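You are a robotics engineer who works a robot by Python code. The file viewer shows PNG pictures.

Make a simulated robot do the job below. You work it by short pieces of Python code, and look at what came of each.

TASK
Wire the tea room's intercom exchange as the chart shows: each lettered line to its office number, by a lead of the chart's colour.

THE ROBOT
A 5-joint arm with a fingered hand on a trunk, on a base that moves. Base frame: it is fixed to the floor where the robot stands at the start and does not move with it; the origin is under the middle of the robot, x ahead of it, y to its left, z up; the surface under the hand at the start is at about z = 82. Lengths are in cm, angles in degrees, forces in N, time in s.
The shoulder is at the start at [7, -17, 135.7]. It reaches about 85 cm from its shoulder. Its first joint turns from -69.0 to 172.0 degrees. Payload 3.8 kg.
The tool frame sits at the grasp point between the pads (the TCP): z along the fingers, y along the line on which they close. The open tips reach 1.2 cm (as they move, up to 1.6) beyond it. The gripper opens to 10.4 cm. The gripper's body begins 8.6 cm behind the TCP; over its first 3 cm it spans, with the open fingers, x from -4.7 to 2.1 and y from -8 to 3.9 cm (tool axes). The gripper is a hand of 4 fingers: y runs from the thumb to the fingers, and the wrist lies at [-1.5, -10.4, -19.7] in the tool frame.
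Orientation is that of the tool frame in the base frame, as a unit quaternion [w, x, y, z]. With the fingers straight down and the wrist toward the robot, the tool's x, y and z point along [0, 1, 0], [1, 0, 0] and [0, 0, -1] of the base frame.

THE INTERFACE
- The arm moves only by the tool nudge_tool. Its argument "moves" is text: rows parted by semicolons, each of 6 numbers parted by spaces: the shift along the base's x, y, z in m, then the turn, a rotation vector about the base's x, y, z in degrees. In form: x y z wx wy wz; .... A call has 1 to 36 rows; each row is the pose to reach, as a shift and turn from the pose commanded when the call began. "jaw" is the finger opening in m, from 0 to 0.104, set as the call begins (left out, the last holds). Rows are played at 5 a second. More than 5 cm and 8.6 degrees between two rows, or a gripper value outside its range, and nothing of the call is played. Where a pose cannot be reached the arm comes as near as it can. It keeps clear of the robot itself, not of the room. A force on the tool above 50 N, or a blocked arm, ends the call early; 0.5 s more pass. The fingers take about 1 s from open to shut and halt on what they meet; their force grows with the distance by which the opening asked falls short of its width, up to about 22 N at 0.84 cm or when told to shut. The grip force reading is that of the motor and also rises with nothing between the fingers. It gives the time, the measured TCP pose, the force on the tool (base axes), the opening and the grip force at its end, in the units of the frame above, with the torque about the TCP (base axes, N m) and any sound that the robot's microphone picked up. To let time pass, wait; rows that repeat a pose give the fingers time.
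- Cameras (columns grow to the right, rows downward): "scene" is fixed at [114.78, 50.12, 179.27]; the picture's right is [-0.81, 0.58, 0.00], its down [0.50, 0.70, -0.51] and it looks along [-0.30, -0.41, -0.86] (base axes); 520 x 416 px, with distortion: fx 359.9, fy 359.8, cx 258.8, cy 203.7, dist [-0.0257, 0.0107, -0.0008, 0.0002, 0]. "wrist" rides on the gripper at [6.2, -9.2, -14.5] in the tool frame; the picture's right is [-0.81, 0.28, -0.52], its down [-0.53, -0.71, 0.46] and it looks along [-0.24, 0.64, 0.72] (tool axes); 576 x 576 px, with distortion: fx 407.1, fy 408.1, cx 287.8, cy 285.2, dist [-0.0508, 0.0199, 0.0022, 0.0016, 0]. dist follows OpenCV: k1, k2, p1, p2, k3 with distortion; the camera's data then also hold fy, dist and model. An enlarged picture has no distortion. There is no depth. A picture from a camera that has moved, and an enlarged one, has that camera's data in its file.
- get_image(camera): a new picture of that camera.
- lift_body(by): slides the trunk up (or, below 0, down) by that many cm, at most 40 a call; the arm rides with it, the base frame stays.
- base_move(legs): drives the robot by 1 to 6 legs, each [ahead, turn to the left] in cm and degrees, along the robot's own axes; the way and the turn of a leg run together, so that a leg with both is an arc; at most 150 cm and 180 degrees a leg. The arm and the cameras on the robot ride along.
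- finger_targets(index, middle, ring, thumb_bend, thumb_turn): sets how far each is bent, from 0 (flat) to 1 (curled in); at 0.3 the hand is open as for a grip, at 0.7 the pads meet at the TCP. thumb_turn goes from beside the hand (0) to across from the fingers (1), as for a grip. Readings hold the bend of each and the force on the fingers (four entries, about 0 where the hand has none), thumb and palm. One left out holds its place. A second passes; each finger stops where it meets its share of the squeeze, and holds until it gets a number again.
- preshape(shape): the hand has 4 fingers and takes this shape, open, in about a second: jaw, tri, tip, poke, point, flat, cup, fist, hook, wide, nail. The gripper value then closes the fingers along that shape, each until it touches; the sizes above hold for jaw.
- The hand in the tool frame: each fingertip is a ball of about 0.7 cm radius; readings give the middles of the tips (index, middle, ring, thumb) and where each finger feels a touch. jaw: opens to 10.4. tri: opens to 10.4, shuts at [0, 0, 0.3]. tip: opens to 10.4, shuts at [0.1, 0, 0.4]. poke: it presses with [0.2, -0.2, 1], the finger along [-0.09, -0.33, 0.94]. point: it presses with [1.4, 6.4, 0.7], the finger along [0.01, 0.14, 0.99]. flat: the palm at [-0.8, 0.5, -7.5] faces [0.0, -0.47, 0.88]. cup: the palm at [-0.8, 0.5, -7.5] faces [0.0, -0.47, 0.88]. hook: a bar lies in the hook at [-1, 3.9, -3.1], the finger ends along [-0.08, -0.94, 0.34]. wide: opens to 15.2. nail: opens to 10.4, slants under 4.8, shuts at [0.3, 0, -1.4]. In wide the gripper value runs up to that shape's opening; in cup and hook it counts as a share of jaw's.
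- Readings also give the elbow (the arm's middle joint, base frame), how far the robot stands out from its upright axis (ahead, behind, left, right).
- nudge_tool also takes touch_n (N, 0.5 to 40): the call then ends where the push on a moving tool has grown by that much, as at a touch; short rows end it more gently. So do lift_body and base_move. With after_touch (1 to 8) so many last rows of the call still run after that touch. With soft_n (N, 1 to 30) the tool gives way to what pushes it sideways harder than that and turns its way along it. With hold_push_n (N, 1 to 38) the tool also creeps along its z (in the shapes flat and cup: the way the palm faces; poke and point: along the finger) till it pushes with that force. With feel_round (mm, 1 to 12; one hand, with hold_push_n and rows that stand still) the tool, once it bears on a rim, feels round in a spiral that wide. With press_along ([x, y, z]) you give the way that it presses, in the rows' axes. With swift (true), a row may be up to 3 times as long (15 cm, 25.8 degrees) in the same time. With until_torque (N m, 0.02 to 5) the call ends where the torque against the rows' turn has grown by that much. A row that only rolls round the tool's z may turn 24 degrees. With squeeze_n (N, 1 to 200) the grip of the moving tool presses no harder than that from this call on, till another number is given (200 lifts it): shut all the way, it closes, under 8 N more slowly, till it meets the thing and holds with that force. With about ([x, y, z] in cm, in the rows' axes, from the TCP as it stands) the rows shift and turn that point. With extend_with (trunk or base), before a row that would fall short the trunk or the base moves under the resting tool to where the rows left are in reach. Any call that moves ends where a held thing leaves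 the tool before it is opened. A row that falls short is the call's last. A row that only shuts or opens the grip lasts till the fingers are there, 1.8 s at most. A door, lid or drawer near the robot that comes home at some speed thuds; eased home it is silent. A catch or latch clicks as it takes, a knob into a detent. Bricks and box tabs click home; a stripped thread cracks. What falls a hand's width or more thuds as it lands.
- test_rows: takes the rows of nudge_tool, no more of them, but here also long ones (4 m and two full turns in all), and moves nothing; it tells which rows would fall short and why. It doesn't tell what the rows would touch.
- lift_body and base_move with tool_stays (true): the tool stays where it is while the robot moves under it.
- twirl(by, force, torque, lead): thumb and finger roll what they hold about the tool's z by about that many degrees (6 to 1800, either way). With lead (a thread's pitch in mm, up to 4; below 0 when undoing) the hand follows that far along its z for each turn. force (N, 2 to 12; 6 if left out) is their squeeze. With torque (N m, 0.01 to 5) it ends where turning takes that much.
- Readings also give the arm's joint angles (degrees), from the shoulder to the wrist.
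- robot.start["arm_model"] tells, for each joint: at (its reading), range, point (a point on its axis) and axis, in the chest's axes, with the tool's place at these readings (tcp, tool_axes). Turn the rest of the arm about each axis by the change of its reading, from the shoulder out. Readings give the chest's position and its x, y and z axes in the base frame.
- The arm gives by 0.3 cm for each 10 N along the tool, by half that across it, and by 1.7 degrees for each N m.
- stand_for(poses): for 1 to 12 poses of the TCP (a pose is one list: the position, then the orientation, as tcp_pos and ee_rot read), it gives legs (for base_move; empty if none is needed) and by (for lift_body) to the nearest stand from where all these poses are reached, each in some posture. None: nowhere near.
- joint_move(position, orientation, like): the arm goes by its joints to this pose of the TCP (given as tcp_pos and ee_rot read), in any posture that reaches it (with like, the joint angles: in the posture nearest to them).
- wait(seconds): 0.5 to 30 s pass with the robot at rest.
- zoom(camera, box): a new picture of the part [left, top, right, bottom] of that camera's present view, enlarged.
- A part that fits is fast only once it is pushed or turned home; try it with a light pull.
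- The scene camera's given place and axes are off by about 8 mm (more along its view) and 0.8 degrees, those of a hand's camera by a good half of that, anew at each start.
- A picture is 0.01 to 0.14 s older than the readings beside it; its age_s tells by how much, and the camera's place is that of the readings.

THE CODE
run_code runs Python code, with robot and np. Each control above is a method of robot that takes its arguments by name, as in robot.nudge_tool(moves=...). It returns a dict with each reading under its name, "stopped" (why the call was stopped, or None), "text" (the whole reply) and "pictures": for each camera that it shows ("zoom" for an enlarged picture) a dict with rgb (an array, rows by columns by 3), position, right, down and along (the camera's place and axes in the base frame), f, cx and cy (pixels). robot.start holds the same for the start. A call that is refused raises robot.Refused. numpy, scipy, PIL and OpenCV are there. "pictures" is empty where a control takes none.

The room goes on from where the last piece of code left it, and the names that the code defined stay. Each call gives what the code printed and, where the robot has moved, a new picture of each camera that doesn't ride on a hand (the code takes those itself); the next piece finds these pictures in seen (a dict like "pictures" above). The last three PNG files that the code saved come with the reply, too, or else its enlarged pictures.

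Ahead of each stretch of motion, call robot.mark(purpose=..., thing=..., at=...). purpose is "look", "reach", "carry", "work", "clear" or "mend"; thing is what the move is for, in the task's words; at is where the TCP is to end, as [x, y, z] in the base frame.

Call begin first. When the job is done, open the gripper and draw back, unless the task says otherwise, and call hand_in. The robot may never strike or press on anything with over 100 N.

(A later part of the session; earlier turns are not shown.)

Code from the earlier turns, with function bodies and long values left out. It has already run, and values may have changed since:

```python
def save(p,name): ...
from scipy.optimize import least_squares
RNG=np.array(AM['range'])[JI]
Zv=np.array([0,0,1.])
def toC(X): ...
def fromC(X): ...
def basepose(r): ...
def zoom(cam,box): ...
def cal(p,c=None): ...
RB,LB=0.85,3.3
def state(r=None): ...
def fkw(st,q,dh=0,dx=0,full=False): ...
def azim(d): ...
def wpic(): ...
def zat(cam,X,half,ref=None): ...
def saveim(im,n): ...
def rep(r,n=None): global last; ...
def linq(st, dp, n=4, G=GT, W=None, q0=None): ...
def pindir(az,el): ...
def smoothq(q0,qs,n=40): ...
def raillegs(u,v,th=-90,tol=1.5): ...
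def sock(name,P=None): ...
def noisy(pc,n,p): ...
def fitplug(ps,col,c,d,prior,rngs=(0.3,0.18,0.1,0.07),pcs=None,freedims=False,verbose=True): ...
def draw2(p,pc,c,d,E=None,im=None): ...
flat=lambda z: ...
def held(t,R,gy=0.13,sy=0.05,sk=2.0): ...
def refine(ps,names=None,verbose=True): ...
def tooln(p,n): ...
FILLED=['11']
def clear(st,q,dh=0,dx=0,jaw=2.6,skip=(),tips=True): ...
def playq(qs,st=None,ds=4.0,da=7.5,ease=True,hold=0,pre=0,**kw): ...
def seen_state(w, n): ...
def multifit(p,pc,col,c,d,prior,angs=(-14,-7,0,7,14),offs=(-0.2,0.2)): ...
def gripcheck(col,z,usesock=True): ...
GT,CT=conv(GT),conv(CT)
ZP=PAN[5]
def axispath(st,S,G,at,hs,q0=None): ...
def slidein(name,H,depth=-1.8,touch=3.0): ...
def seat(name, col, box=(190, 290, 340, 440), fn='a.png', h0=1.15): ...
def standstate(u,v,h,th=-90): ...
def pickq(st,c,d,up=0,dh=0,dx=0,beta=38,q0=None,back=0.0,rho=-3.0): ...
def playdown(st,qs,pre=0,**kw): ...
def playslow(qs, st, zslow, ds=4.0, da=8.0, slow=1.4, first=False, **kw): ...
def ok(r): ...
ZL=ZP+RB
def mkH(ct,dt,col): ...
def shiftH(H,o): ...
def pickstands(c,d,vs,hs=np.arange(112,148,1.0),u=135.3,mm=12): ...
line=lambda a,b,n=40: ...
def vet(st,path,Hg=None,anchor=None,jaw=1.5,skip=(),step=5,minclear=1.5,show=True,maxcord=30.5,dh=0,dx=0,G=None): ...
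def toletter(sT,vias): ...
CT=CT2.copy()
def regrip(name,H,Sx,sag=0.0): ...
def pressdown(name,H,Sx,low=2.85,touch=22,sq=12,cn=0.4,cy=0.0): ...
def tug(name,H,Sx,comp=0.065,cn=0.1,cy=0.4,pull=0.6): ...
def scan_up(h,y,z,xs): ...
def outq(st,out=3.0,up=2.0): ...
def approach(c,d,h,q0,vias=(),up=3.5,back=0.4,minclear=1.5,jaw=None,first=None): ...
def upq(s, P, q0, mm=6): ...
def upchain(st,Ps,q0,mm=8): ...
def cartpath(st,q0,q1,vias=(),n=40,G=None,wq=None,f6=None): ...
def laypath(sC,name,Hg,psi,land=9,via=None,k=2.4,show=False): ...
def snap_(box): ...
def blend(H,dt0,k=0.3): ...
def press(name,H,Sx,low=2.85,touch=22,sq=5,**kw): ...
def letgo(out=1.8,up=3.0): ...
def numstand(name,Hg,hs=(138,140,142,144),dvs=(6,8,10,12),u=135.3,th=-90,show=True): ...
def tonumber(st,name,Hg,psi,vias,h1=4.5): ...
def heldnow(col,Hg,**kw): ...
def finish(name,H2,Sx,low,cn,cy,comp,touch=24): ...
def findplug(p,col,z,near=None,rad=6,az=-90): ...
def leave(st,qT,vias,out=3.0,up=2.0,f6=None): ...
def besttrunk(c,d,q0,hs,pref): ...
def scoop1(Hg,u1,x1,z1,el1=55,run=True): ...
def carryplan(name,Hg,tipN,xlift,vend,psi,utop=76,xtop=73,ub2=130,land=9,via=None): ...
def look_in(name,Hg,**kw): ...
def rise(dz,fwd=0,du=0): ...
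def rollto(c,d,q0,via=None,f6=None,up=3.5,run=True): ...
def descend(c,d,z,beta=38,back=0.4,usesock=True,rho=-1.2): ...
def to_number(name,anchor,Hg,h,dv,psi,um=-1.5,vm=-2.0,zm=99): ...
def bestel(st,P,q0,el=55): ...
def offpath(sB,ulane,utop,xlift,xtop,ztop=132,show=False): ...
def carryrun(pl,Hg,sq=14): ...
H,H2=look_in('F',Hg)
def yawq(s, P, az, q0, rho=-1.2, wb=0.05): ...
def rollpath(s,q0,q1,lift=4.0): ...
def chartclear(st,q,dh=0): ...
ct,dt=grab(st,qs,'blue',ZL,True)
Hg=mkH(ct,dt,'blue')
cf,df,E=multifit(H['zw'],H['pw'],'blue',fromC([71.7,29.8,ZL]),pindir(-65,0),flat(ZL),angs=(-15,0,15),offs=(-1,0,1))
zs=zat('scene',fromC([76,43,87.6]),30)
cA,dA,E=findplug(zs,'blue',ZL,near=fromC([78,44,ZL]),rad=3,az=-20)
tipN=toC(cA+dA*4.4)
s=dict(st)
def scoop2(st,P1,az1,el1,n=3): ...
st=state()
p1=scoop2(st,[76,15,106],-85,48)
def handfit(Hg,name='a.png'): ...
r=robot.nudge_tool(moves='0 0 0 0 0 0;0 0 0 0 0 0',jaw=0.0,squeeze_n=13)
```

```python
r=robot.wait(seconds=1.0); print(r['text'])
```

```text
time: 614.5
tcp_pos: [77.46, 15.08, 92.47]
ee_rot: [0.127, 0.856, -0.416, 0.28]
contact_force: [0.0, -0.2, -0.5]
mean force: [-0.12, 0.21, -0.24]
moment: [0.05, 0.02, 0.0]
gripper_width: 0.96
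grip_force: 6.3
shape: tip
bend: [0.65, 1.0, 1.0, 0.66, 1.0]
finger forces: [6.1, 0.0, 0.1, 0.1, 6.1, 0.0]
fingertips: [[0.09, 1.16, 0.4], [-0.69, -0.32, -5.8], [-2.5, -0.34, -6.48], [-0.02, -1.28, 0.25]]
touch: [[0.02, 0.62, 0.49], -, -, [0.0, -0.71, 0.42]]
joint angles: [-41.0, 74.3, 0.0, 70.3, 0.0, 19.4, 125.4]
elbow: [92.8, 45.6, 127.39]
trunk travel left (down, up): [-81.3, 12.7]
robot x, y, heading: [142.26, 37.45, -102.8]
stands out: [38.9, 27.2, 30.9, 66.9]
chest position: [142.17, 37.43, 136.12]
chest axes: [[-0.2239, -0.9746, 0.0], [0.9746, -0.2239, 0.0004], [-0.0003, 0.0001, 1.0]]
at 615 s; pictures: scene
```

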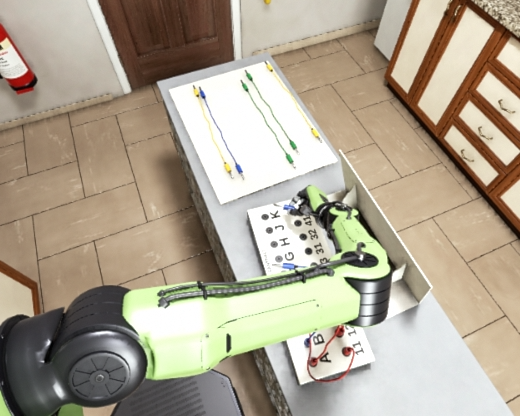

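```python
robot.mark(purpose='mend',thing='blue lead, deeper grip on its plug',at=list(np.round(fromC([74.8,31.5,88.2]),1)))
w=wpic(); n=refine([w]); st=seen_state(w,n)
cT=fromC([74.8,31.3,ZL]); 
for az in (-45,-50,-55,-60):
    q,ep,er=pickq(st,cT,pindir(az,0),-0.2,q0=st['q'],beta=37,back=0.4,rho=-0.5); R=fkw(st,q)[1]; print(az,q.round(),er.round(1),round(np.degrees(R[2,1]),1))
for h in (131,132,133,134):
    s=dict(st); s['c']=st['c']+Zv*(h-st['c'][2])
    for az in (-37,-42,-47):
        q,ep,er=pickq(s,cT,pindir(az,0),-0.2,q0=st['q'],beta=37,back=0.4,rho=-0.5); R=fkw(s,q)[1]; print(h,az,q.round(),er.round(1),round(np.degrees(R[2,1]),1))
```

```text
sockets ['J', 'K'] noise [ 0.02  0.24 -0.    0.01  0.    0.  ] max res 0.006
-45 [-35.  64.  74.   7. 120.] [-1.6 -2.7  0.1] 1.1
-50 [-36.  64.  76.   4. 123.] [-0.2 -0.2  0. ] -0.3
-55 [-37.  65.  78.   1. 126.] [ 1.4  1.7 -0.2] -1.9
-60 [-38.  66.  81.  -4. 131.] [ 2.8  2.7 -0.6] -3.4
131 -37 [-42.  76.  71.  23. 125.] [1.1 3.2 0.3] -1.6
131 -42 [-43.  76.  72.  22. 127.] [2.4 6.8 0.5] -2.9
131 -47 [-43.  77.  72.  22. 129.] [ 3.8 10.4  0.7] -4.3
132 -37 [-41.  74.  72.  20. 124.] [0.2 0.6 0. ] -0.7
132 -42 [-42.  74.  73.  19. 126.] [1.6 4.1 0.2] -2.1
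132 -47 [-42.  75.  74.  17. 129.] [3.1 7.5 0.3] -3.6
133 -37 [-39.  71.  73.  17. 122.] [-0.8 -1.8 -0.1] 0.3
133 -42 [-40.  72.  74.  15. 125.] [0.7 1.5 0.1] -1.2
133 -47 [-41.  73.  75.  13. 128.] [2.2 4.7 0.1] -2.7
134 -37 [-38.  68.  73.  14. 120.] [-1.8 -3.9 -0.1] 1.3
134 -42 [-39.  69.  74.  12. 123.] [-0.4 -0.8 -0. ] -0.1
134 -47 [-40.  70.  76.  10. 126.] [ 1.2  2.1 -0. ] -1.7
at 615 s; pictures: none, as the robot has not moved
```

```python
d_=pindir(-39,0); dh=-3.4; s=dict(st); s['c']=st['c']+Zv*dh
q,ep,er=pickq(s,cT,d_,0.9,q0=st['q'],beta=36,back=0.4,rho=-0.5); path=line(st['q'],q,8); assert vet(st,path,Hg,show=False)
r=playq(path,st,ds=2,ease=False); ok(r); r=robot.lift_body(by=dh); rep(r); ok(r)
st,qs,e=descend(cT,d_,ZL,beta=36,rho=-0.5)
r=playdown(st,qs); print(r['fingertips'])
s=state(); print('grip point over axis',(s['p']+s['R']@GT)[2]-ZL,np.degrees(s['R'][2,1]))
H3=handfit(Hg)
```

```text
vet {'cl': 4.1, 'cord': 0.0, 'tip': 5.0, 'dq': 0.3, 'm': 23.7} OK
[1] t=615.1 stop=None tcpC=[74.22 31.54 92.73] F=[0.4, -0.6, -0.1] M=[0.01, 0.02, -0.01] w=0.96 g=6.2 q=[-42.2  75.5  72.8  19.9 125. ] base=[130.4  68.  -90.1 136.1]
   ['finger forces: [6.1, 0.0, 0.0, 0.0, 6.1, 0.0]', 'touch: [[0.01, 0.71, 0.5], -, -, [-0.01, -0.67, 0.43]]']
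   miss [-0.07 -0.24 -0.01] [-0.01  0.28 -0.17]
[None] t=616.3 stop=None tcpC=[74.32 31.7  89.42] F=[-0.5, 0.3, -0.4] M=[-0.01, 0.0, -0.03] w=0.96 g=5.9 q=[-42.2  75.3  72.8  19.8 124.9] base=[130.4  68.1 -90.1 133. ]
   ['finger forces: [6.1, 0.1, 0.1, 0.1, 6.0, 0.0]', 'touch: [[-0.05, 0.7, 0.48], -, -, [0.07, -0.65, 0.41]]']
  from 0.97 side 0.06 [-41.  72.  74.  15. 124.] roll -0.5 yaw -0.0 pitch -2.0 ('panel', 0.8, 13) margin 25
[12] t=618.4 stop=stopped in row 8: the force on the tool changed by as much as was asked; the commanded pose now lies on the row's line, as far along as the tool got tcpC=[74.05 31.52 88.26] F=[-0.2, 1.7, 3.9] M=[0.0, 0.02, -0.03] w=0.71 g=6.1 q=[-40.6  72.7  73.8  15.8 123.8] base=[130.4  68.1 -90.1 132.7]
   ['finger forces: [8.2, 0.0, 0.0, 0.1, 6.7, 0.1]', 'touch: [[-0.14, 0.88, 0.63], -, -, [-0.07, -0.73, 0.44]]', "stopped in row 8: the force on the tool changed by as much as was asked; the commanded pose now lies on the row's line, as far along as the tool got"]
[[0.11, 1.2, 0.54], [-0.69, -0.32, -5.8], [-2.47, -0.45, -6.58], [-0.02, -1.28, 0.25]]
grip point over axis -0.18069947933659591 -0.41816007080909706
  in hand [ 0.2  -0.02  1.03] [ 0.81 -0.05  0.59] depth -0.06
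at 618 s; pictures: scene, a.png
```

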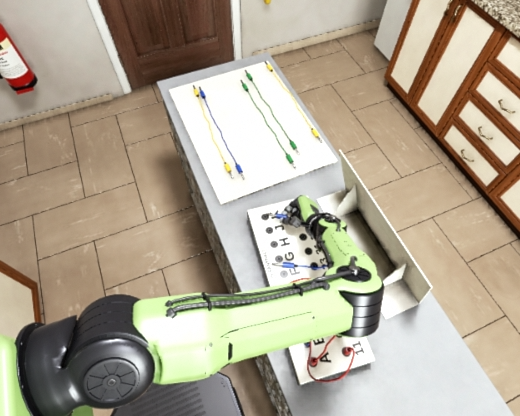

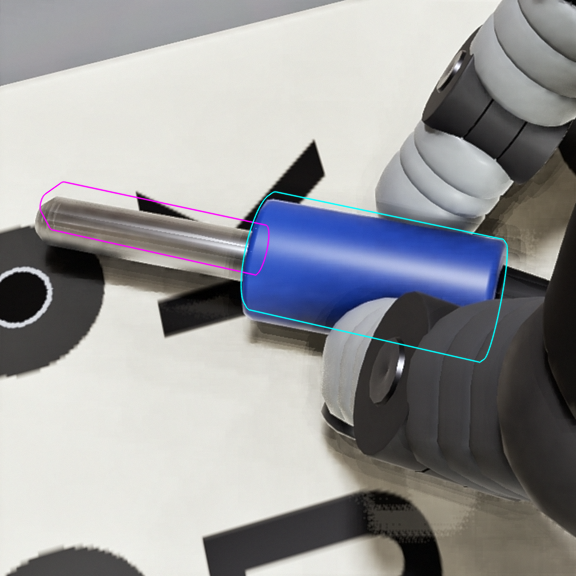

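```python
s=state()
r=playq(linq(s,[0,0,-0.12],1),s,ds=0.1,ease=False,pre=1,hold=1,jaw=0.017,squeeze_n=14); print(r['fingertips'])
s=state()
r=playq(linq(s,[0,0,0],1),s,ds=0.2,ease=False,hold=3,jaw=0.0,squeeze_n=14); print(r['fingertips'])
ct,dt=gripcheck('blue',ZL,True); print('  depth',round((ct-GT)@np.array([-dt[2],0,dt[0]]),2))
```

```text
[4] t=620.3 stop=None tcpC=[74.23 31.54 88.2 ] F=[0.7, -0.3, 4.0] M=[-0.02, -0.02, 0.04] w=2.04 g=7.0 q=[-40.5  72.6  73.8  15.8 123.6] base=[130.4  68.1 -90.1 132.7]
   ['finger forces: [2.4, 0.0, 0.0, 0.1, 1.7, 0.0]', 'touch: [[-0.5, 1.8, 1.11], -, -, [-0.46, -1.93, 1.1]]']
   miss [ 0.07  0.03 -0.01] [ 0.01 -0.22  0.22]
[[-0.01, 1.65, 0.41], [-0.76, -0.43, -5.68], [-2.45, -0.6, -6.47], [0.04, -1.72, 0.35]]
[4] t=621.6 stop=None tcpC=[74.27 31.45 88.06] F=[0.3, 0.3, 1.3] M=[0.03, -0.03, 0.01] w=1.76 g=6.6 q=[-40.6  72.5  73.9  15.6 123.6] base=[130.3  68.  -90.1 132.7]
   ['mean force: [0.02, -0.2, 2.07]', 'finger forces: [3.9, 0.0, 0.0, 0.1, 5.0, 0.0]', 'touch: [[0.0, 0.67, 0.29], -, -, [0.0, -0.84, 0.4]]']
   miss [ 0.06 -0.04 -0.28] [ 0.09 -0.02 -0.1 ]
[[0.02, 1.2, 0.25], [-0.75, -0.26, -5.88], [-2.45, -0.52, -6.53], [0.13, -1.37, 0.14]]
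  sockets ['32', 'J'] noise [ 0.08  0.35 -0.05 -0.01 -0.   -0.04] max res 0.004
  scores [85, 85, 52, 44, 36, 35, 32, 31, 29, 26]
  fit: edges [array([28, 16, 15,  5])] cost 2.4 dims 
  in hand [ 0.29 -0.13  0.81] [ 0.81 -0.1   0.58] angle 35.9 height -0.02 0.001
  depth -0.28
at 622 s; pictures: scene, b.png
```

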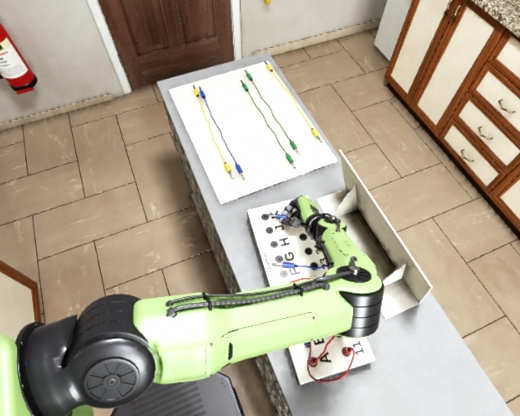

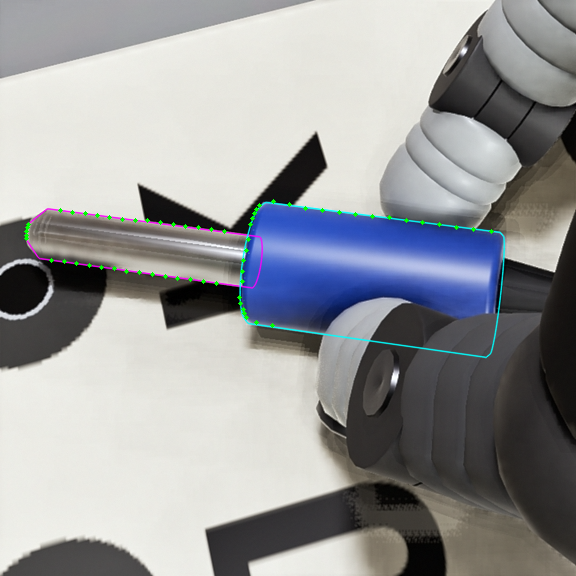

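```python
r=robot.wait(seconds=0.5); print(r['text'])
```

```text
time: 622.1
tcp_pos: [79.38, 14.22, 88.08]
ee_rot: [0.131, 0.856, -0.416, 0.279]
contact_force: [-0.6, 1.1, 1.8]
mean force: [0.17, 0.59, 2.39]
moment: [-0.02, -0.02, 0.0]
gripper_width: 1.66
grip_force: 6.9
shape: tip
bend: [0.67, 1.0, 1.0, 0.64, 1.0]
finger forces: [4.2, 0.1, 0.1, 0.0, 5.7, 0.0]
fingertips: [[0.02, 1.2, 0.25], [-0.75, -0.26, -5.88], [-2.45, -0.52, -6.53], [0.13, -1.37, 0.14]]
touch: [[-0.07, 0.71, 0.29], -, -, [-0.07, -0.88, 0.41]]
joint angles: [-40.6, 72.5, 0.0, 73.9, 0.0, 15.7, 123.6]
elbow: [93.62, 45.97, 123.13]
trunk travel left (down, up): [-77.9, 16.1]
robot x, y, heading: [142.26, 37.45, -102.8]
stands out: [39.4, 27.2, 30.9, 65.0]
chest position: [142.17, 37.47, 132.67]
chest axes: [[-0.224, -0.9746, 0.0002], [0.9746, -0.224, 0.0001], [0.0, 0.0002, 1.0]]
at 622 s; pictures: scene
```

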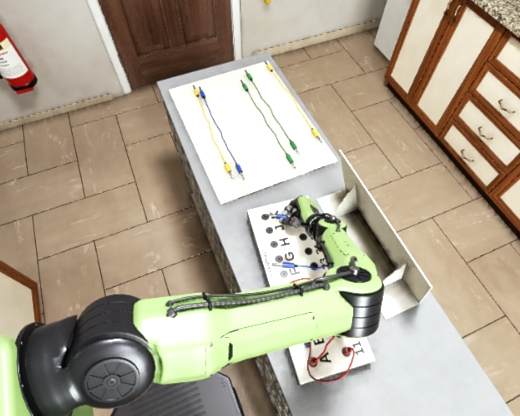

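```python
Hg=mkH(ct,dt,'blue')
robot.mark(purpose='carry',thing='blue lead, plug for line F',at=list(np.round(sock('F')+Zv*7,1)))
r=robot.lift_body(by=3.3); rep(r); print(r['fingertips']); ok(r)
H3=handfit(Hg)
```

```text
[None] t=623.2 stop=None tcpC=[74.15 31.54 91.26] F=[-0.1, -0.1, -0.2] M=[0.0, -0.02, -0.02] w=1.66 g=6.3 q=[-40.6  72.5  73.9  15.7 123.5] base=[130.2  68.  -90.1 135.9]
   ['finger forces: [4.2, 0.1, 0.1, 0.1, 4.0, 0.0]', 'touch: [[-0.01, 0.7, 0.3], -, -, [0.11, -0.66, 0.32]]']
[[0.02, 1.2, 0.25], [-0.75, -0.26, -5.88], [-2.45, -0.52, -6.53], [0.13, -1.37, 0.14]]
  in hand [ 0.28 -0.13  0.81] [ 0.82 -0.08  0.57] depth -0.27
at 623 s; pictures: scene, a.png
```

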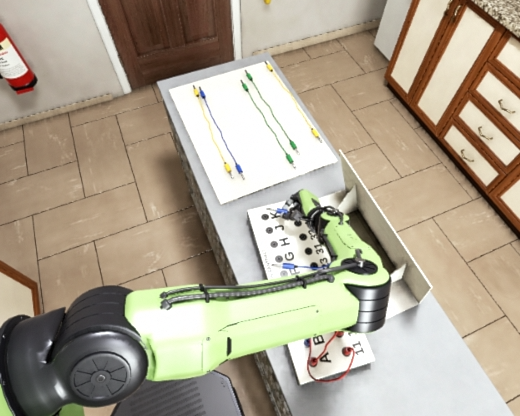

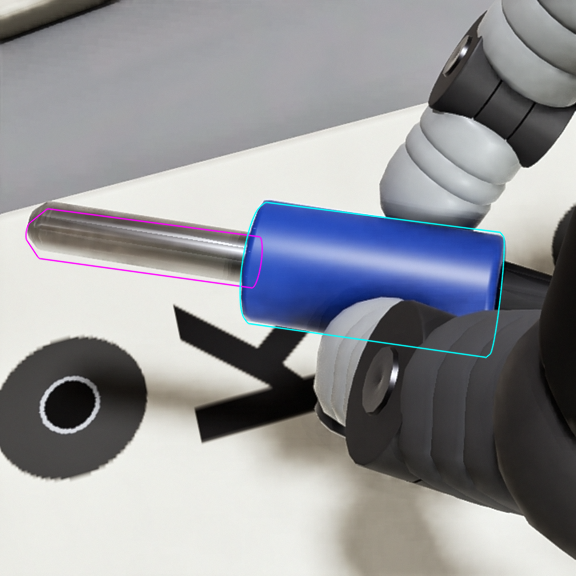

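```python
r=robot.nudge_tool(moves='0 0 0 0 0 0;0 0 0 0 0 0;0 0 0 0 0 0',jaw=0.0,squeeze_n=20); rep(r); print(r['fingertips'],r['bend'])
H3=handfit(Hg)
```

```text
[None] t=623.9 stop=None tcpC=[74.18 31.55 91.3 ] F=[0.0, 0.7, -0.8] M=[0.02, 0.0, 0.01] w=1.51 g=9.2 q=[-40.6  72.5  73.9  15.7 123.6] base=[130.3  68.  -90.1 135.8]
   ['mean force: [-0.04, 0.36, -0.35]', 'finger forces: [6.2, 0.0, 0.0, 0.0, 6.0, 0.1]', 'touch: [[0.03, 0.66, 0.34], -, -, [0.02, -0.61, 0.32]]']
[[0.02, 1.2, 0.25], [-0.75, -0.26, -5.88], [-2.45, -0.52, -6.53], [-0.03, -1.28, 0.17]] [0.67, 1.0, 1.0, 0.64, 1.0]
  in hand [ 0.25 -0.13  0.82] [ 0.75 -0.04  0.66] depth -0.29
at 624 s; pictures: scene, a.png
```

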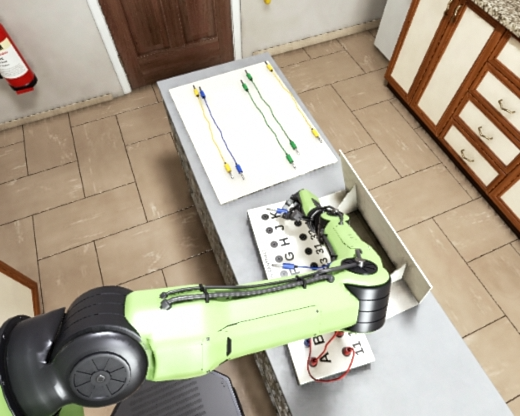

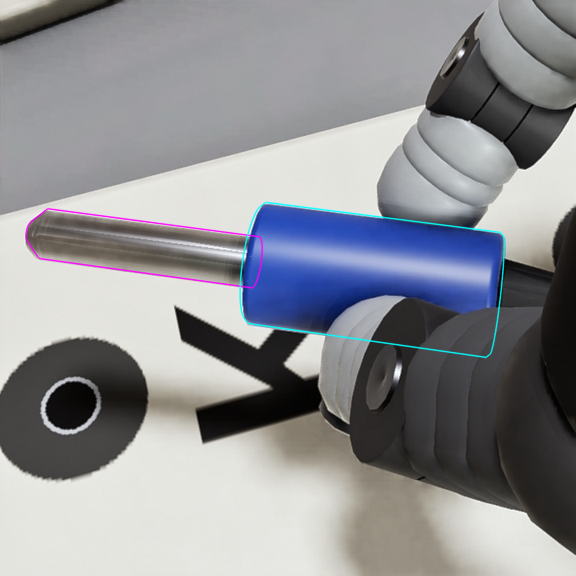

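```python
Hg=mkH(np.array([0.27,-0.12,0.82]),np.array([0.80,-0.08,0.60]),'blue')
st=state(); p1=scoop2(st,[76,15,106],-85,48); assert vet(st,p1,Hg,step=8)
r=playq(p1,st,ds=3.5,squeeze_n=22); ok(r); print(r['fingertips'])
H3=handfit(Hg,'b.png')
zs=zat('scene',fromC([77,40,87.6]),45); save(zs,'a.png')
```

```text
[-41.  77.  77.  12. 145.] [74.9 27.7 93.8] az-46 el9 ('panel', 6.0, 0) m 25  tip7.9
    [-40.  78.  78.  12. 159.] [75.  26.2 95.3] az-56 el15 ('panel', 6.9, 13) m 13  tip10.0
    [-38.  76.  76.  14. 163.] [75.  25.  96.5] az-60 el20 ('panel', 7.6, 13) m 9  tip11.6
    [-25.  68.  71.  22. 164.] [ 75.5  20.9 100.5] az-64 el37 ('chart', 8.0, 20) m 8  tip16.8
    [-11.  61.  69.  22. 164.] [ 76.  15. 106.] az-68 el51 ('chart', 8.7, 18) m 8  tip23.1
  vet {'cl': 3.4, 'cord': 0.0, 'tip': 4.5, 'dq': 2.9, 'm': 8.0} OK
[11] t=626.5 stop=None tcpC=[ 75.57  15.78 106.15] F=[-0.1, -0.2, -0.6] M=[0.01, 0.01, -0.01] w=1.54 g=9.8 q=[-10.6  60.5  68.2  22.6 163.7] base=[130.3  68.1 -90.1 136. ]
   ['finger forces: [7.7, 0.0, 0.0, 0.0, 7.5, 0.0]', 'touch: [[0.09, 0.73, 0.3], -, -, [0.15, -0.69, 0.29]]']
   miss [ 0.02  0.12 -0.09] [-0.28  0.04 -0.27]
[[0.05, 1.11, 0.27], [-0.75, -0.26, -5.88], [-2.45, -0.52, -6.53], [0.1, -1.33, 0.22]]
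  in hand [ 0.3  -0.11  0.86] [ 0.8  -0.05  0.6 ] depth -0.26
at 627 s; pictures: scene, b.png, a.png
```

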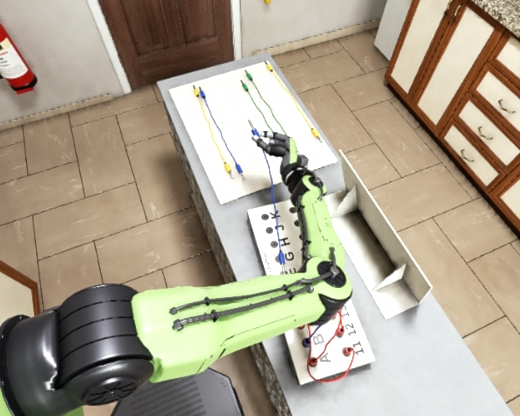

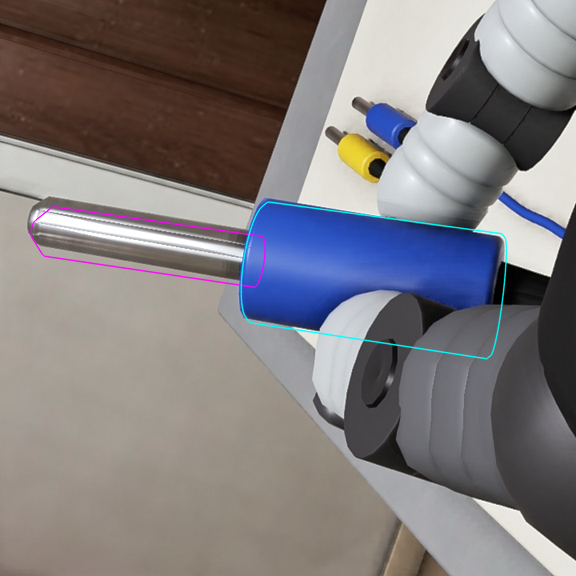

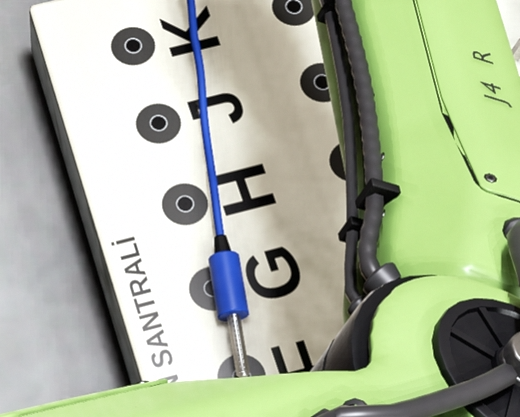

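```python
Hg=mkH(np.array([0.29,-0.12,0.85]),np.array([0.80,-0.05,0.59]),'blue')
cN,dN,E=findplug(zs,'blue',ZL,near=fromC([79.5,42.5,ZL]),rad=3,az=90); tipN=toC(cN+dN*4.4); print(tipN)
tp=np.array([79.0,44.0,0]); plan=carryplan('F',Hg,tp,57,101,108,utop=75.5,xtop=70.7)
```

```text
found [80.1  42.94 87.67] az 74.3 [97, 82, 41, 38, 37]
[81.29 47.18 87.67]
fold [('chart', 8.7), ('chart', 8.6), ('chart', 8.6), ('chart', 8.6)]
   up [ 79.   46.2 114. ] [ -3.  60.  66.  36. 164.] 64
   up [ 79.   45.  120.5] [  9.  56.  58.  48. 164.] 76
   up [ 79.2  44.  126.5] [ 20.  52.  51.  56. 164.] 79
   up [ 78.5  41.7 130.5] [ 24.  53.  55.  47. 164.] 80
   up [ 77.1  35.8 132. ] [ 29.  48.  60.  26. 163.] 90
   up [ 75.5  30.3 132. ] [ 43.  40.  47.  23. 148.] 90
  vet {'cl': 9.0, 'cord': 0.0, 'tip': 24.7, 'dq': 3.2, 'm': 8.0} OK
    [ 24.  47.  53.  24. 155.] [ 73.8  35.8 120.4] az-78 el77 ('chart', 11.8, 18) m 17  tip38.3
    [  8.  56.  71.  12. 158.] [ 75.8  39.1 118.1] az-68 el64 ('chart', 12.7, 16) m 14  tip35.7
    [  1.  62.  79.  -1. 141.] [ 76.1  40.3 115.4] az-53 el43 ('chart', 13.0, 16) m 31  tip31.9
    [ -3.  64.  87. -13. 119.] [ 76.5  41.5 112.1] az-47 el19 ('chart', 14.1, 16) m 53  tip26.9
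    [ -4.  63.  92. -23.  96.] [ 77.   42.6 109.2] az-46 el-2 ('chart', 15.0, 13) m 52  tip22.2
    [ -3.  58.  95. -31.  73.] [ 77.6  43.7 106.3] az-45 el-21 ('chart', 15.9, 13) m 49  tip17.6
    [ -2.  53.  97. -36.  48.] [ 78.4  44.7 103.5] az-43 el-40 ('D', 14.4, 6) m 47  tip13.5
    [ -1.  48.  97. -40.  23.] [ 79.3  45.6 100.9] az-40 el-59 ('D', 11.8, 6) m 47  tip9.8
    [ -1.  43.  97. -41.  -3.] [80.3 46.3 98.7] az-36 el-79 ('D', 9.7, 7) m 47  tip7.0
    [ -1.  38.  92. -34. -20.] [81.1 46.7 94. ] az79 el-90 ('D', 5.9, 8) m 52  tip2.2
  vet {'cl': 5.9, 'cord': 0.0, 'tip': 2.2, 'dq': 5.0, 'm': 13.9} OK
at 627 s; pictures: none, as the robot has not moved
```

```python
def carryrun(pl,Hg,sq=22):
    name=pl['name']; r=robot.base_move(legs=[[round(basepose(last)[1]-pl['vb2'],1),0]]); rep(r); ok(r)
    st=state(); path=offpath(st,pl['tipN'][0],pl['utop'],pl['xlift'],pl['xtop']); r=playslow(path,st,124,slow=2.0,squeeze_n=sq); ok(r)
    if abs(pl['vend']-pl['vb2'])>1.5: r=robot.base_move(legs=raillegs(pl['ub2'],pl['vend'])); rep(r); ok(r)
    st=state(); p_=laypath(st,name,Hg,pl['psi'],land=pl['land'],via=pl['via']); assert vet(st,p_,Hg,show=False,minclear=0.8)
    r=playslow(p_,st,124,slow=2.2,da=8.3); ok(r); print(r['fingertips'])
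carryrun(plan,Hg)
H,H2=look_in('F',Hg)
```

```text
[None] t=629.2 stop=None tcpC=[ 75.77  48.69 106.3 ] F=[-0.1, -0.3, -1.4] M=[0.0, 0.01, 0.01] w=1.33 g=9.8 q=[-10.8  60.7  68.5  22.3 163.9] base=[130.4 101.1 -89.9 136. ]
   ['finger forces: [7.6, 0.0, 0.0, 0.0, 7.5, 0.0]', 'touch: [[0.0, 0.65, 0.31], -, -, [-0.04, -0.65, 0.4]]']
[17] t=633.4 stop=None tcpC=[ 75.19  31.05 131.61] F=[-0.3, -0.1, -0.1] M=[0.02, -0.02, -0.01] w=1.39 g=9.8 q=[ 42.3  40.6  46.8  23.1 148.7] base=[130.4 101.1 -89.9 136. ]
   ['finger forces: [7.6, 0.0, 0.1, 0.0, 7.7, 0.0]', 'touch: [[-0.04, 0.68, 0.43], -, -, [0.12, -0.66, 0.28]]']
  vet {'cl': 5.9, 'cord': 0.0, 'tip': 2.2, 'dq': 5.0, 'm': 13.5} OK
[30] t=640.2 stop=None tcpC=[81.61 47.33 94.24] F=[0.1, 0.6, 0.4] M=[-0.03, 0.0, -0.02] w=1.27 g=9.9 q=[ -1.6  38.4  90.9 -33.5 -19.6] base=[130.4 101.1 -89.9 136. ]
   ['finger forces: [7.0, 0.0, 0.1, 0.1, 7.1, 0.0]', 'touch: [[0.0, 0.78, 0.52], -, -, [-0.02, -0.68, 0.37]]']
[[0.09, 1.18, 0.38], [-0.75, -0.26, -5.88], [-2.57, -0.38, -6.59], [0.14, -1.25, 0.2]]
  sockets ['31', '32', 'F', 'G', 'H', 'J', 'K'] noise [ 0.1   0.06 -0.04 -0.09  0.    0.19] max res 0.011
  scores [74, 73, 73, 73, 44, 37, 37, 37, 35, 34]
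  fit: edges [array([28, 11, 15,  5])] cost 3.5 dims 
  in hand [ 0.26 -0.16  0.81] [ 0.83 -0.06  0.55] angle 33.4
  tip - socket [0.2  0.37 2.  ] [ 0.05  0.03 -1.  ]
    -0.35 73 33 [0.17 0.33 1.98] [ 0.05  0.04 -1.  ] [ 0.24 -0.11  0.87]
    0 73 35 [0.17 0.33 1.98] [ 0.05  0.04 -1.  ] [ 0.24 -0.11  0.88]
    0.35 73 35 [0.17 0.33 1.98] [ 0.05  0.04 -1.  ] [ 0.24 -0.11  0.88]
  tip - socket [0.17 0.33 1.98] [ 0.05  0.04 -1.  ] [ 0.24 -0.11  0.88] [ 0.83 -0.07  0.55]
at 640 s; pictures: scene, a.png, b.png, c.png
```

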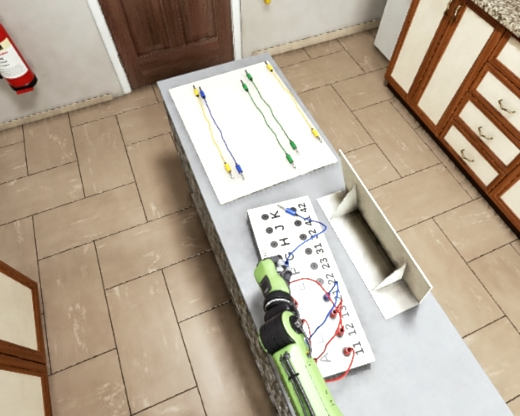

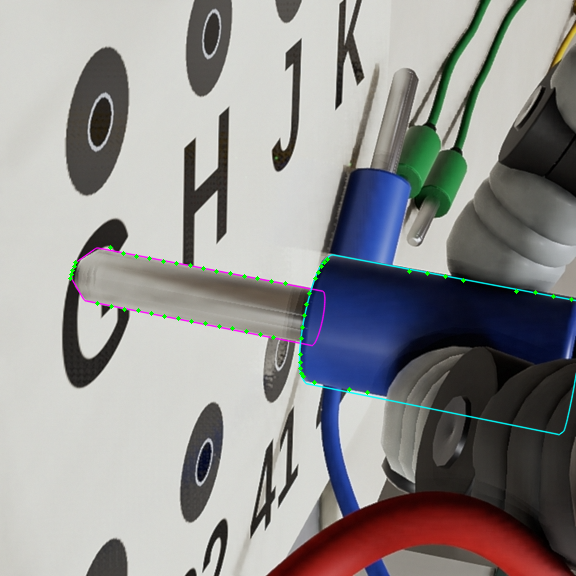

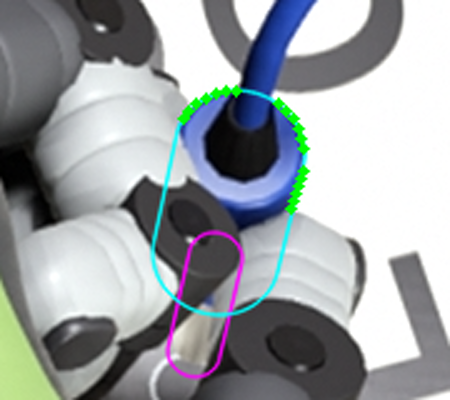

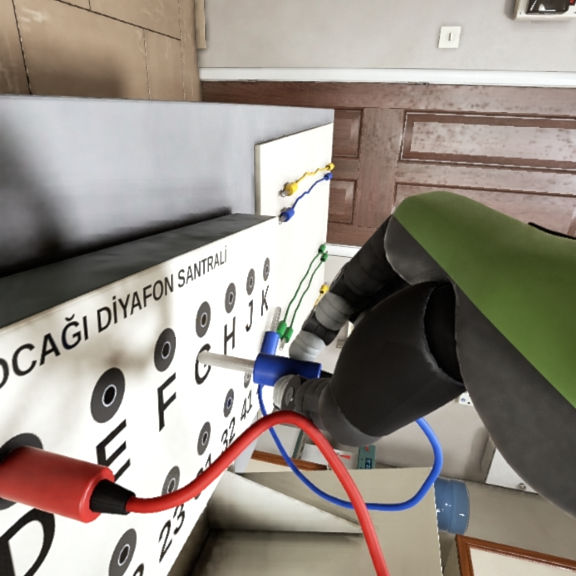

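```python
def hover(name,H,h=0.55):
    st=seen_state(H['w'],H['n']); S=sock(name); h0=H['tip'][2]-S[2]
    qs=axispath(st,S,H['Gt'],H['dt'],[(h0+h)/2,h]); r=playq(qs,st,ds=0.6,da=3,ease=False); ok(r)
    Hn=dict(ct=H['ct'],dt=H['dt'],col=H['col']); return look_in(name,Hn)
robot.mark(purpose='work',thing='blue lead, plug into line F',at=list(np.round(sock('F')+Zv*3.5,1)))
H,H2=hover('F',H2)
zw=zoom('wrist',[150,300,290,410]); pw=noisy(cal(zw),H['n'],zw); saveim(draw2(zw,pw,sock('F')+Zv*(4.4+H2['tip'][2]-ZP),-Zv),'c.png')
```

```text
path [ -4.  39.  88. -24. -23.] [ -3.  38.  87. -23. -23.] err 0.0 margin 56
[4] t=641.3 stop=None tcpC=[81.6  46.99 92.6 ] F=[0.6, -0.2, 0.0] M=[0.0, -0.02, 0.01] w=1.2 g=10.3 q=[ -3.   38.   86.8 -23.3 -23.9] base=[130.5 101.1 -89.9 136. ]
   ['finger forces: [8.1, 0.1, 0.1, 0.0, 8.5, 0.0]', 'touch: [[0.01, 0.65, 0.48], -, -, [-0.01, -0.71, 0.4]]']
   miss [-0.19 -0.23  0.  ] [ 0.28  0.47 -0.26]
  sockets ['31', '32', 'F', 'G', 'H', 'J', 'K'] noise [ 0.12  0.2  -0.1  -0.1  -0.11  0.13] max res 0.008
  scores [81, 80, 80, 80, 59, 37, 34, 32, 31, 27]
  fit: edges [array([28, 13, 15,  5])] cost 2.8 dims 
  in hand [ 0.19 -0.17  0.9 ] [ 0.82 -0.07  0.57] angle 34.7
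  tip - socket [-0.3  -0.05  0.64] [-0.03 -0.   -1.  ]
    -0.35 79 45 [-0.31 -0.06  0.64] [-0.04 -0.   -1.  ] [ 0.19 -0.15  0.91]
    0 79 45 [-0.32 -0.06  0.64] [-0.04 -0.   -1.  ] [ 0.19 -0.15  0.91]
    0.35 79 43 [-0.32 -0.07  0.64] [-0.03  0.   -1.  ] [ 0.19 -0.15  0.92]
  tip - socket [-0.31 -0.06  0.64] [-0.04 -0.   -1.  ] [ 0.19 -0.15  0.91] [ 0.82 -0.08  0.57]
at 641 s; pictures: scene, a.png, b.png, c.png
```

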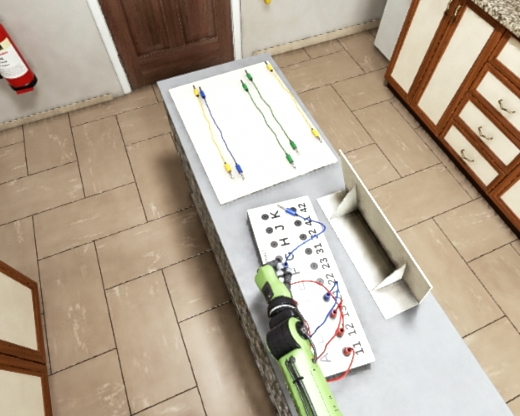

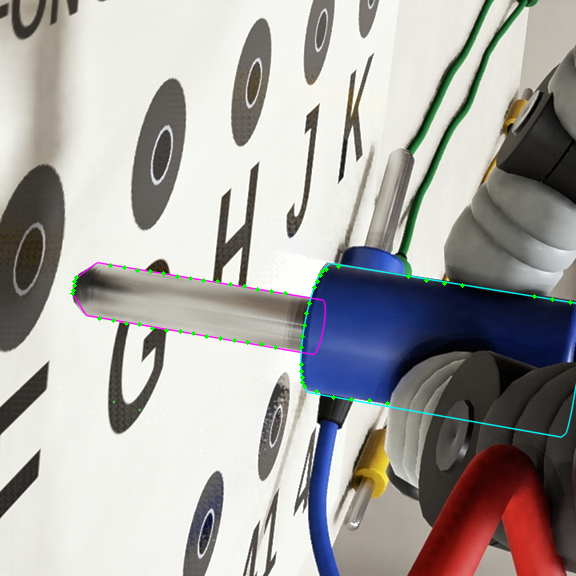

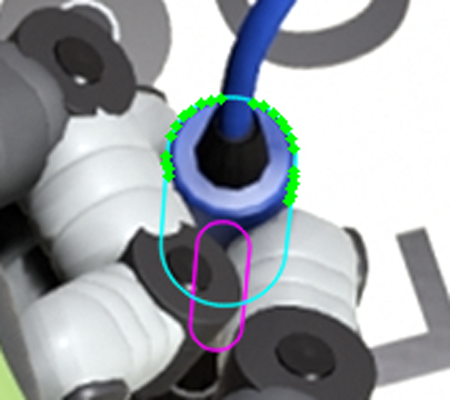

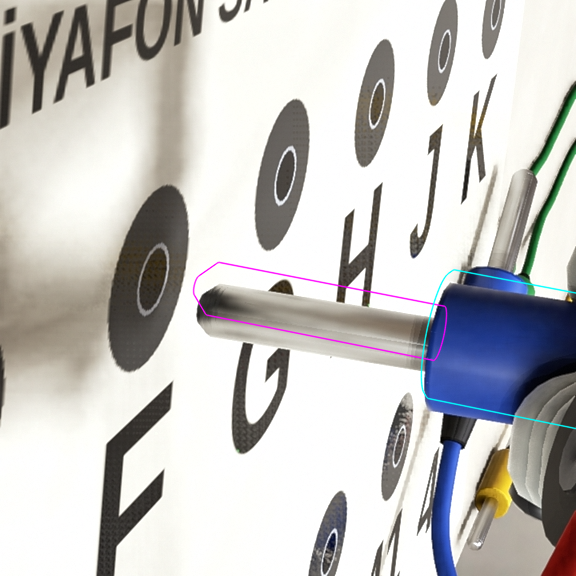

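```python
Sx=slidein('F',H2,depth=-1.5,touch=5)
```

```text
path [ -3.  38.  87. -25. -22.] [ -2.  36.  83. -21. -24.] err 0.0 margin 57
[10] t=644.1 stop=stopped in row 10: the force on the tool changed by as much as was asked; the commanded pose now lies on the row's line, as far along as the tool got tcpC=[82.22 47.13 90.92] F=[5.8, 3.2, -0.4] M=[0.03, -0.03, 0.0] w=0.65 g=4.9 q=[ -2.3  36.   83.9 -21.2 -23.6] base=[130.6 101.  -89.9 136. ]
   ['finger forces: [7.3, 0.1, 0.0, 0.0, 0.0, 0.0]', 'touch: [[-0.05, 0.24, 0.6], -, -, -]', "stopped in row 10: the force on the tool changed by as much as was asked; the commanded pose now lies on the row's line, as far along as the tool got"]
[[0.27, 0.27, 0.2], [-0.72, -0.37, -5.76], [-2.44, -0.49, -6.59], [0.0, -0.77, 0.16]]
  sockets ['31', '32', 'E', 'G', 'H', 'J', 'K'] noise [-0.09  0.27  0.09 -0.27 -0.06  0.07] max res 0.007
  gap 2.06 pinch - socket [0.91 0.1  3.7 ]
at 644 s; pictures: scene, a.png
```

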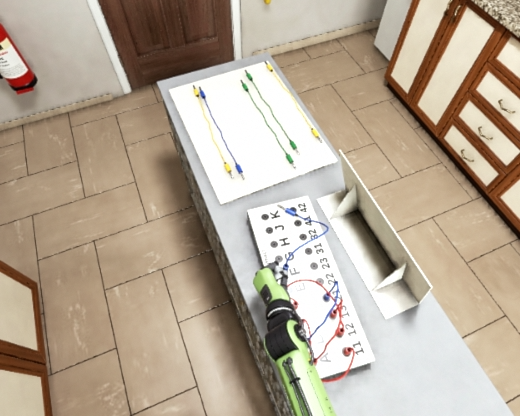

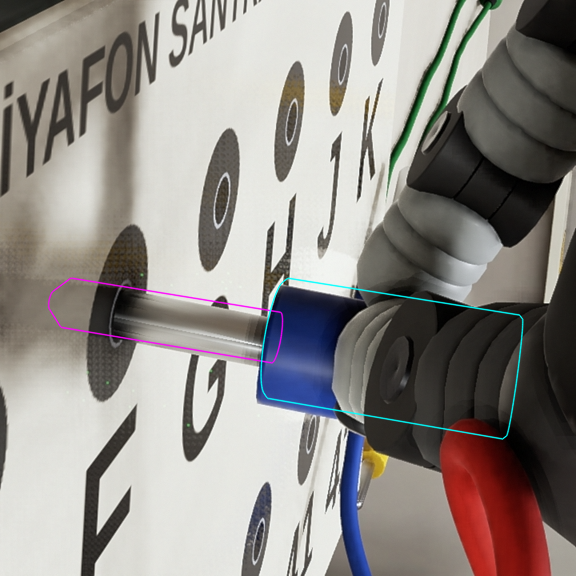

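```python
def regrip(name,H,Sx,sag=0.0,jaw=0.019):
    st=seen_state(Sx['w'],Sx['n']); S=sock(name); p,R=fkw(st,st['q']); at=R.T@(-Zv); h0=(p+R@CT-S)[2]; h1=Sx['gap']+LB+0.95+sag
    off=np.array(last['contact_force'])*0.05*[1,1,0.8]*0.5     # the arm springs back by this when the load goes
    qs=axispath(st,S+off,CT,at,[(h0+h1)/2,h1]); r=playq(qs,st,ds=0.9,da=4,ease=False,pre=2,jaw=jaw)
    S2=seat(name,H['col'],box=(150,270,350,470)); S2['at']=at; return S2
Sx=regrip('F',H2,Sx,sag=-0.1,jaw=0.023)
```

```text
path [ -2.  38.  85. -23. -22.] [ -3.  39.  87. -25. -21.] err 0.0 margin 57
[5] t=646.8 stop=None tcpC=[81.14 47.01 92.96] F=[0.6, 0.6, -0.5] M=[0.0, 0.02, -0.02] w=2.15 g=0.1 q=[ -2.6  38.7  87.1 -25.1 -20.5] base=[130.4 101.  -89.9 136. ]
   ['finger forces: [0.1, 0.1, 0.0, 0.0, 0.0, 0.0]']
   miss [-0.36 -0.23 -0.13] [ 0.16 -0.11 -0.26]
  sockets ['31', '32', 'G', 'H', 'J', 'K'] noise [ 0.06  0.15 -0.09 -0.12 -0.12  0.07] max res 0.01
  gap 1.98 pinch - socket [-0.15  0.08  5.8 ]
at 647 s; pictures: scene, a.png
```

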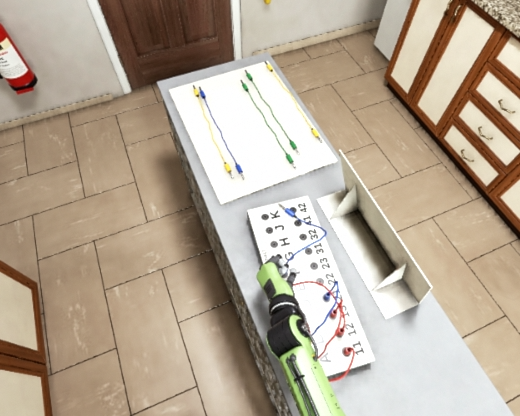

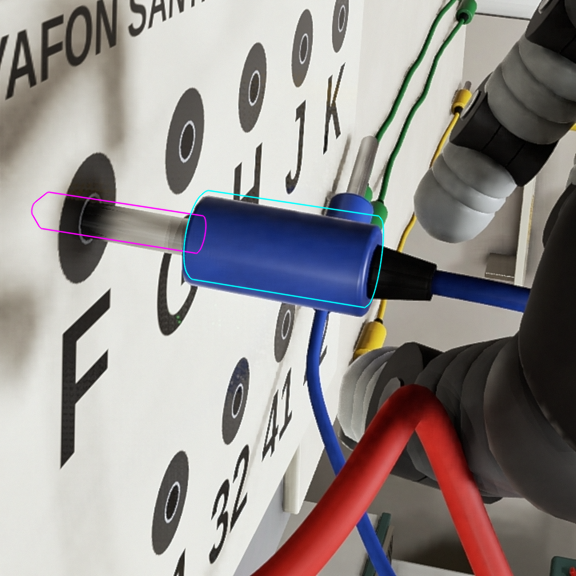

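```python
Sx=press('F',H2,Sx,low=2.35,touch=24,cn=0.1,cy=0.4)
```

```text
path [ -2.  38.  87. -25. -21.] [ -2.  38.  87. -25. -21.] err 0.0 margin 57
[6] t=648.4 stop=None tcpC=[81.26 46.94 93.11] F=[-1.0, 0.3, -0.1] M=[-0.01, 0.02, 0.01] w=0.05 g=3.8 q=[ -2.3  38.4  86.9 -25.1 -20.9] base=[130.4 101.  -89.9 136. ]
   ['mean force: [-0.18, -0.26, 0.24]', 'finger forces: [3.6, 0.0, 0.1, 0.1, 3.7, 0.0]', 'touch: [[0.27, 0.37, 0.33], -, -, [0.11, -0.28, 0.3]]']
   miss [-0.12 -0.19  0.19] [ 0.13  0.08 -0.14]
[[0.11, 0.9, 0.37], [-0.86, -0.45, -5.13], [-2.49, -0.71, -6.0], [0.02, -0.94, 0.34]]
[15] t=651.8 stop=None tcpC=[81.25 47.1  90.53] F=[-1.9, -0.5, 14.8] M=[-0.12, 0.02, -0.01] w=0.0 g=5.2 q=[ -1.9  36.2  81.1 -18.  -23.9] base=[130.5 101.2 -89.9 136. ]
   ['finger forces: [13.3, 0.1, 0.0, 0.0, 6.0, 0.1]', 'touch: [[0.36, 0.74, 0.57], -, -, [-0.1, -0.1, 0.22]]', 'heard: snap']
   miss [-0.02 -0.43  0.97] [-0.53  0.79  0.26]
[[0.04, 0.95, 0.57], [-0.86, -0.16, -5.6], [-2.52, -0.54, -6.34], [-0.35, -0.61, 0.19]]
  sockets ['32', '41', 'H', 'J', 'K'] noise [ 0.08  0.16  0.02 -0.1  -0.04  0.11] max res 0.015
  gap -0.06 pinch - socket [-0.01  0.08  3.3 ]
  force back,y -2.0 0.0 offset back,y 0.03 -0.07
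at 652 s; pictures: scene, a.png
```

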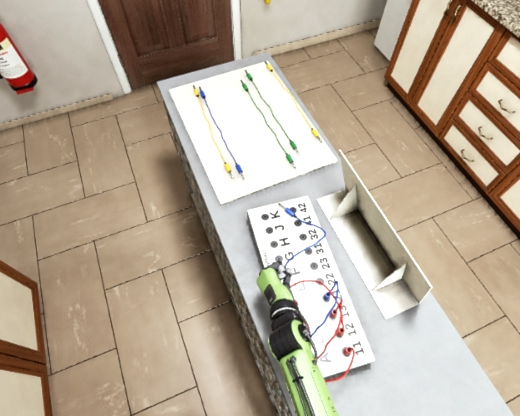

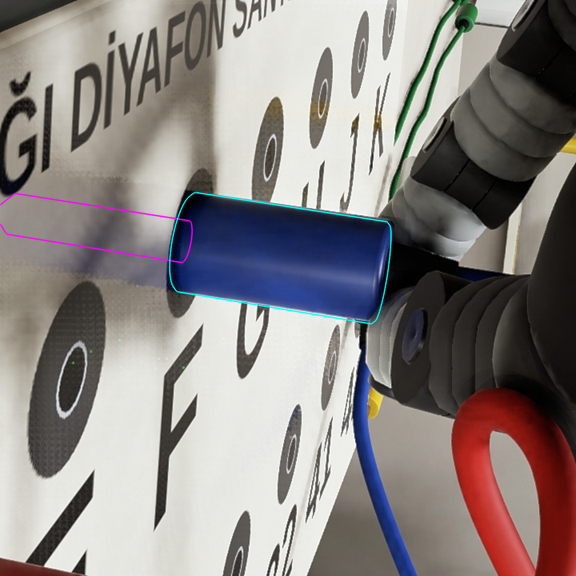

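```python
Sy=tug('F',H2,Sx,comp=0.05)
assert Sy['gap']<0.2
FILLED.append('F')
robot.mark(purpose='clear',thing='blue lead, plug in line F',at=list(np.round(sock('F')+Zv*9,1)))
letgo(1.8,4)
zs=zat('scene',fromC([74,37,87.6]),45); cB,dB,E=findplug(zs,'blue',ZL,near=fromC([72.5,30.5,ZL]),rad=3.5,az=-50); saveim(draw2(zs,cal(zs),cB,dB),'a.png')
pickstands(cB,dB,np.arange(58,80,2.0),u=130.4)
```

```text
[6] t=653.3 stop=None tcpC=[81.1  46.94 91.01] F=[-2.4, 0.0, -0.6] M=[-0.01, -0.02, -0.03] w=0.0 g=3.3 q=[ -2.   36.8  83.  -20.9 -23.1] base=[130.2 101.  -89.9 136.1]
   ['mean force: [-1.5, -0.39, 0.06]', 'finger forces: [2.8, 0.0, 0.1, 0.1, 3.0, 0.1]', 'touch: [[0.24, 0.42, 0.3], -, -, [0.22, -0.22, 0.15]]']
   miss [-0.31  0.19 -1.16] [ 0.63 -0.25 -0.03]
  sockets ['31', '32', '41', 'H', 'J', 'K'] noise [ 0.02  0.17  0.   -0.19 -0.07  0.21] max res 0.026
  gap -0.1 pinch - socket [-0.12 -0.03  3.78]
[5] t=655.5 stop=None tcpC=[82.74 48.19 95.07] F=[0.1, 0.2, -0.3] M=[0.05, 0.0, 0.02] w=2.47 g=0.0 q=[ -7.5  42.   93.7 -23.9 -19.1] base=[130.4 101.  -89.9 136. ]
   ['finger forces: [0.0, 0.0, 0.2, 0.0, 0.0, 0.0]']
   miss [ 0.24  0.21 -0.01] [-0.24 -0.46 -0.15]
  found [71.97 30.92 87.66] az -65.5 [118, 114, 71, 60, 50]
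   v60 h147 (147-147) m40 q[-26.  46.  55.  10. 115.]
   v62 h146 (145-147) m40 q[-26.  47.  57.   7. 115.]
   v64 h144 (143-145) m39 q[-27.  50.  62.   3. 118.]
   v66 h141 (140-142) m37 q[-29.  54.  69.  -3. 123.]
   v68 h138 (137-139) m35 q[-31.  59.  75.  -7. 128.]
   v70 h134 (134-135) m30 q[-36.  68.  81. -12. 138.]
   v72 h131 (131-132) m27 q[-39.  74.  85. -14. 145.]
   v76 h126 (126-126) m14 q[-43.  87.  88. -16. 158.]
at 656 s; pictures: scene, b.png, a.png
```

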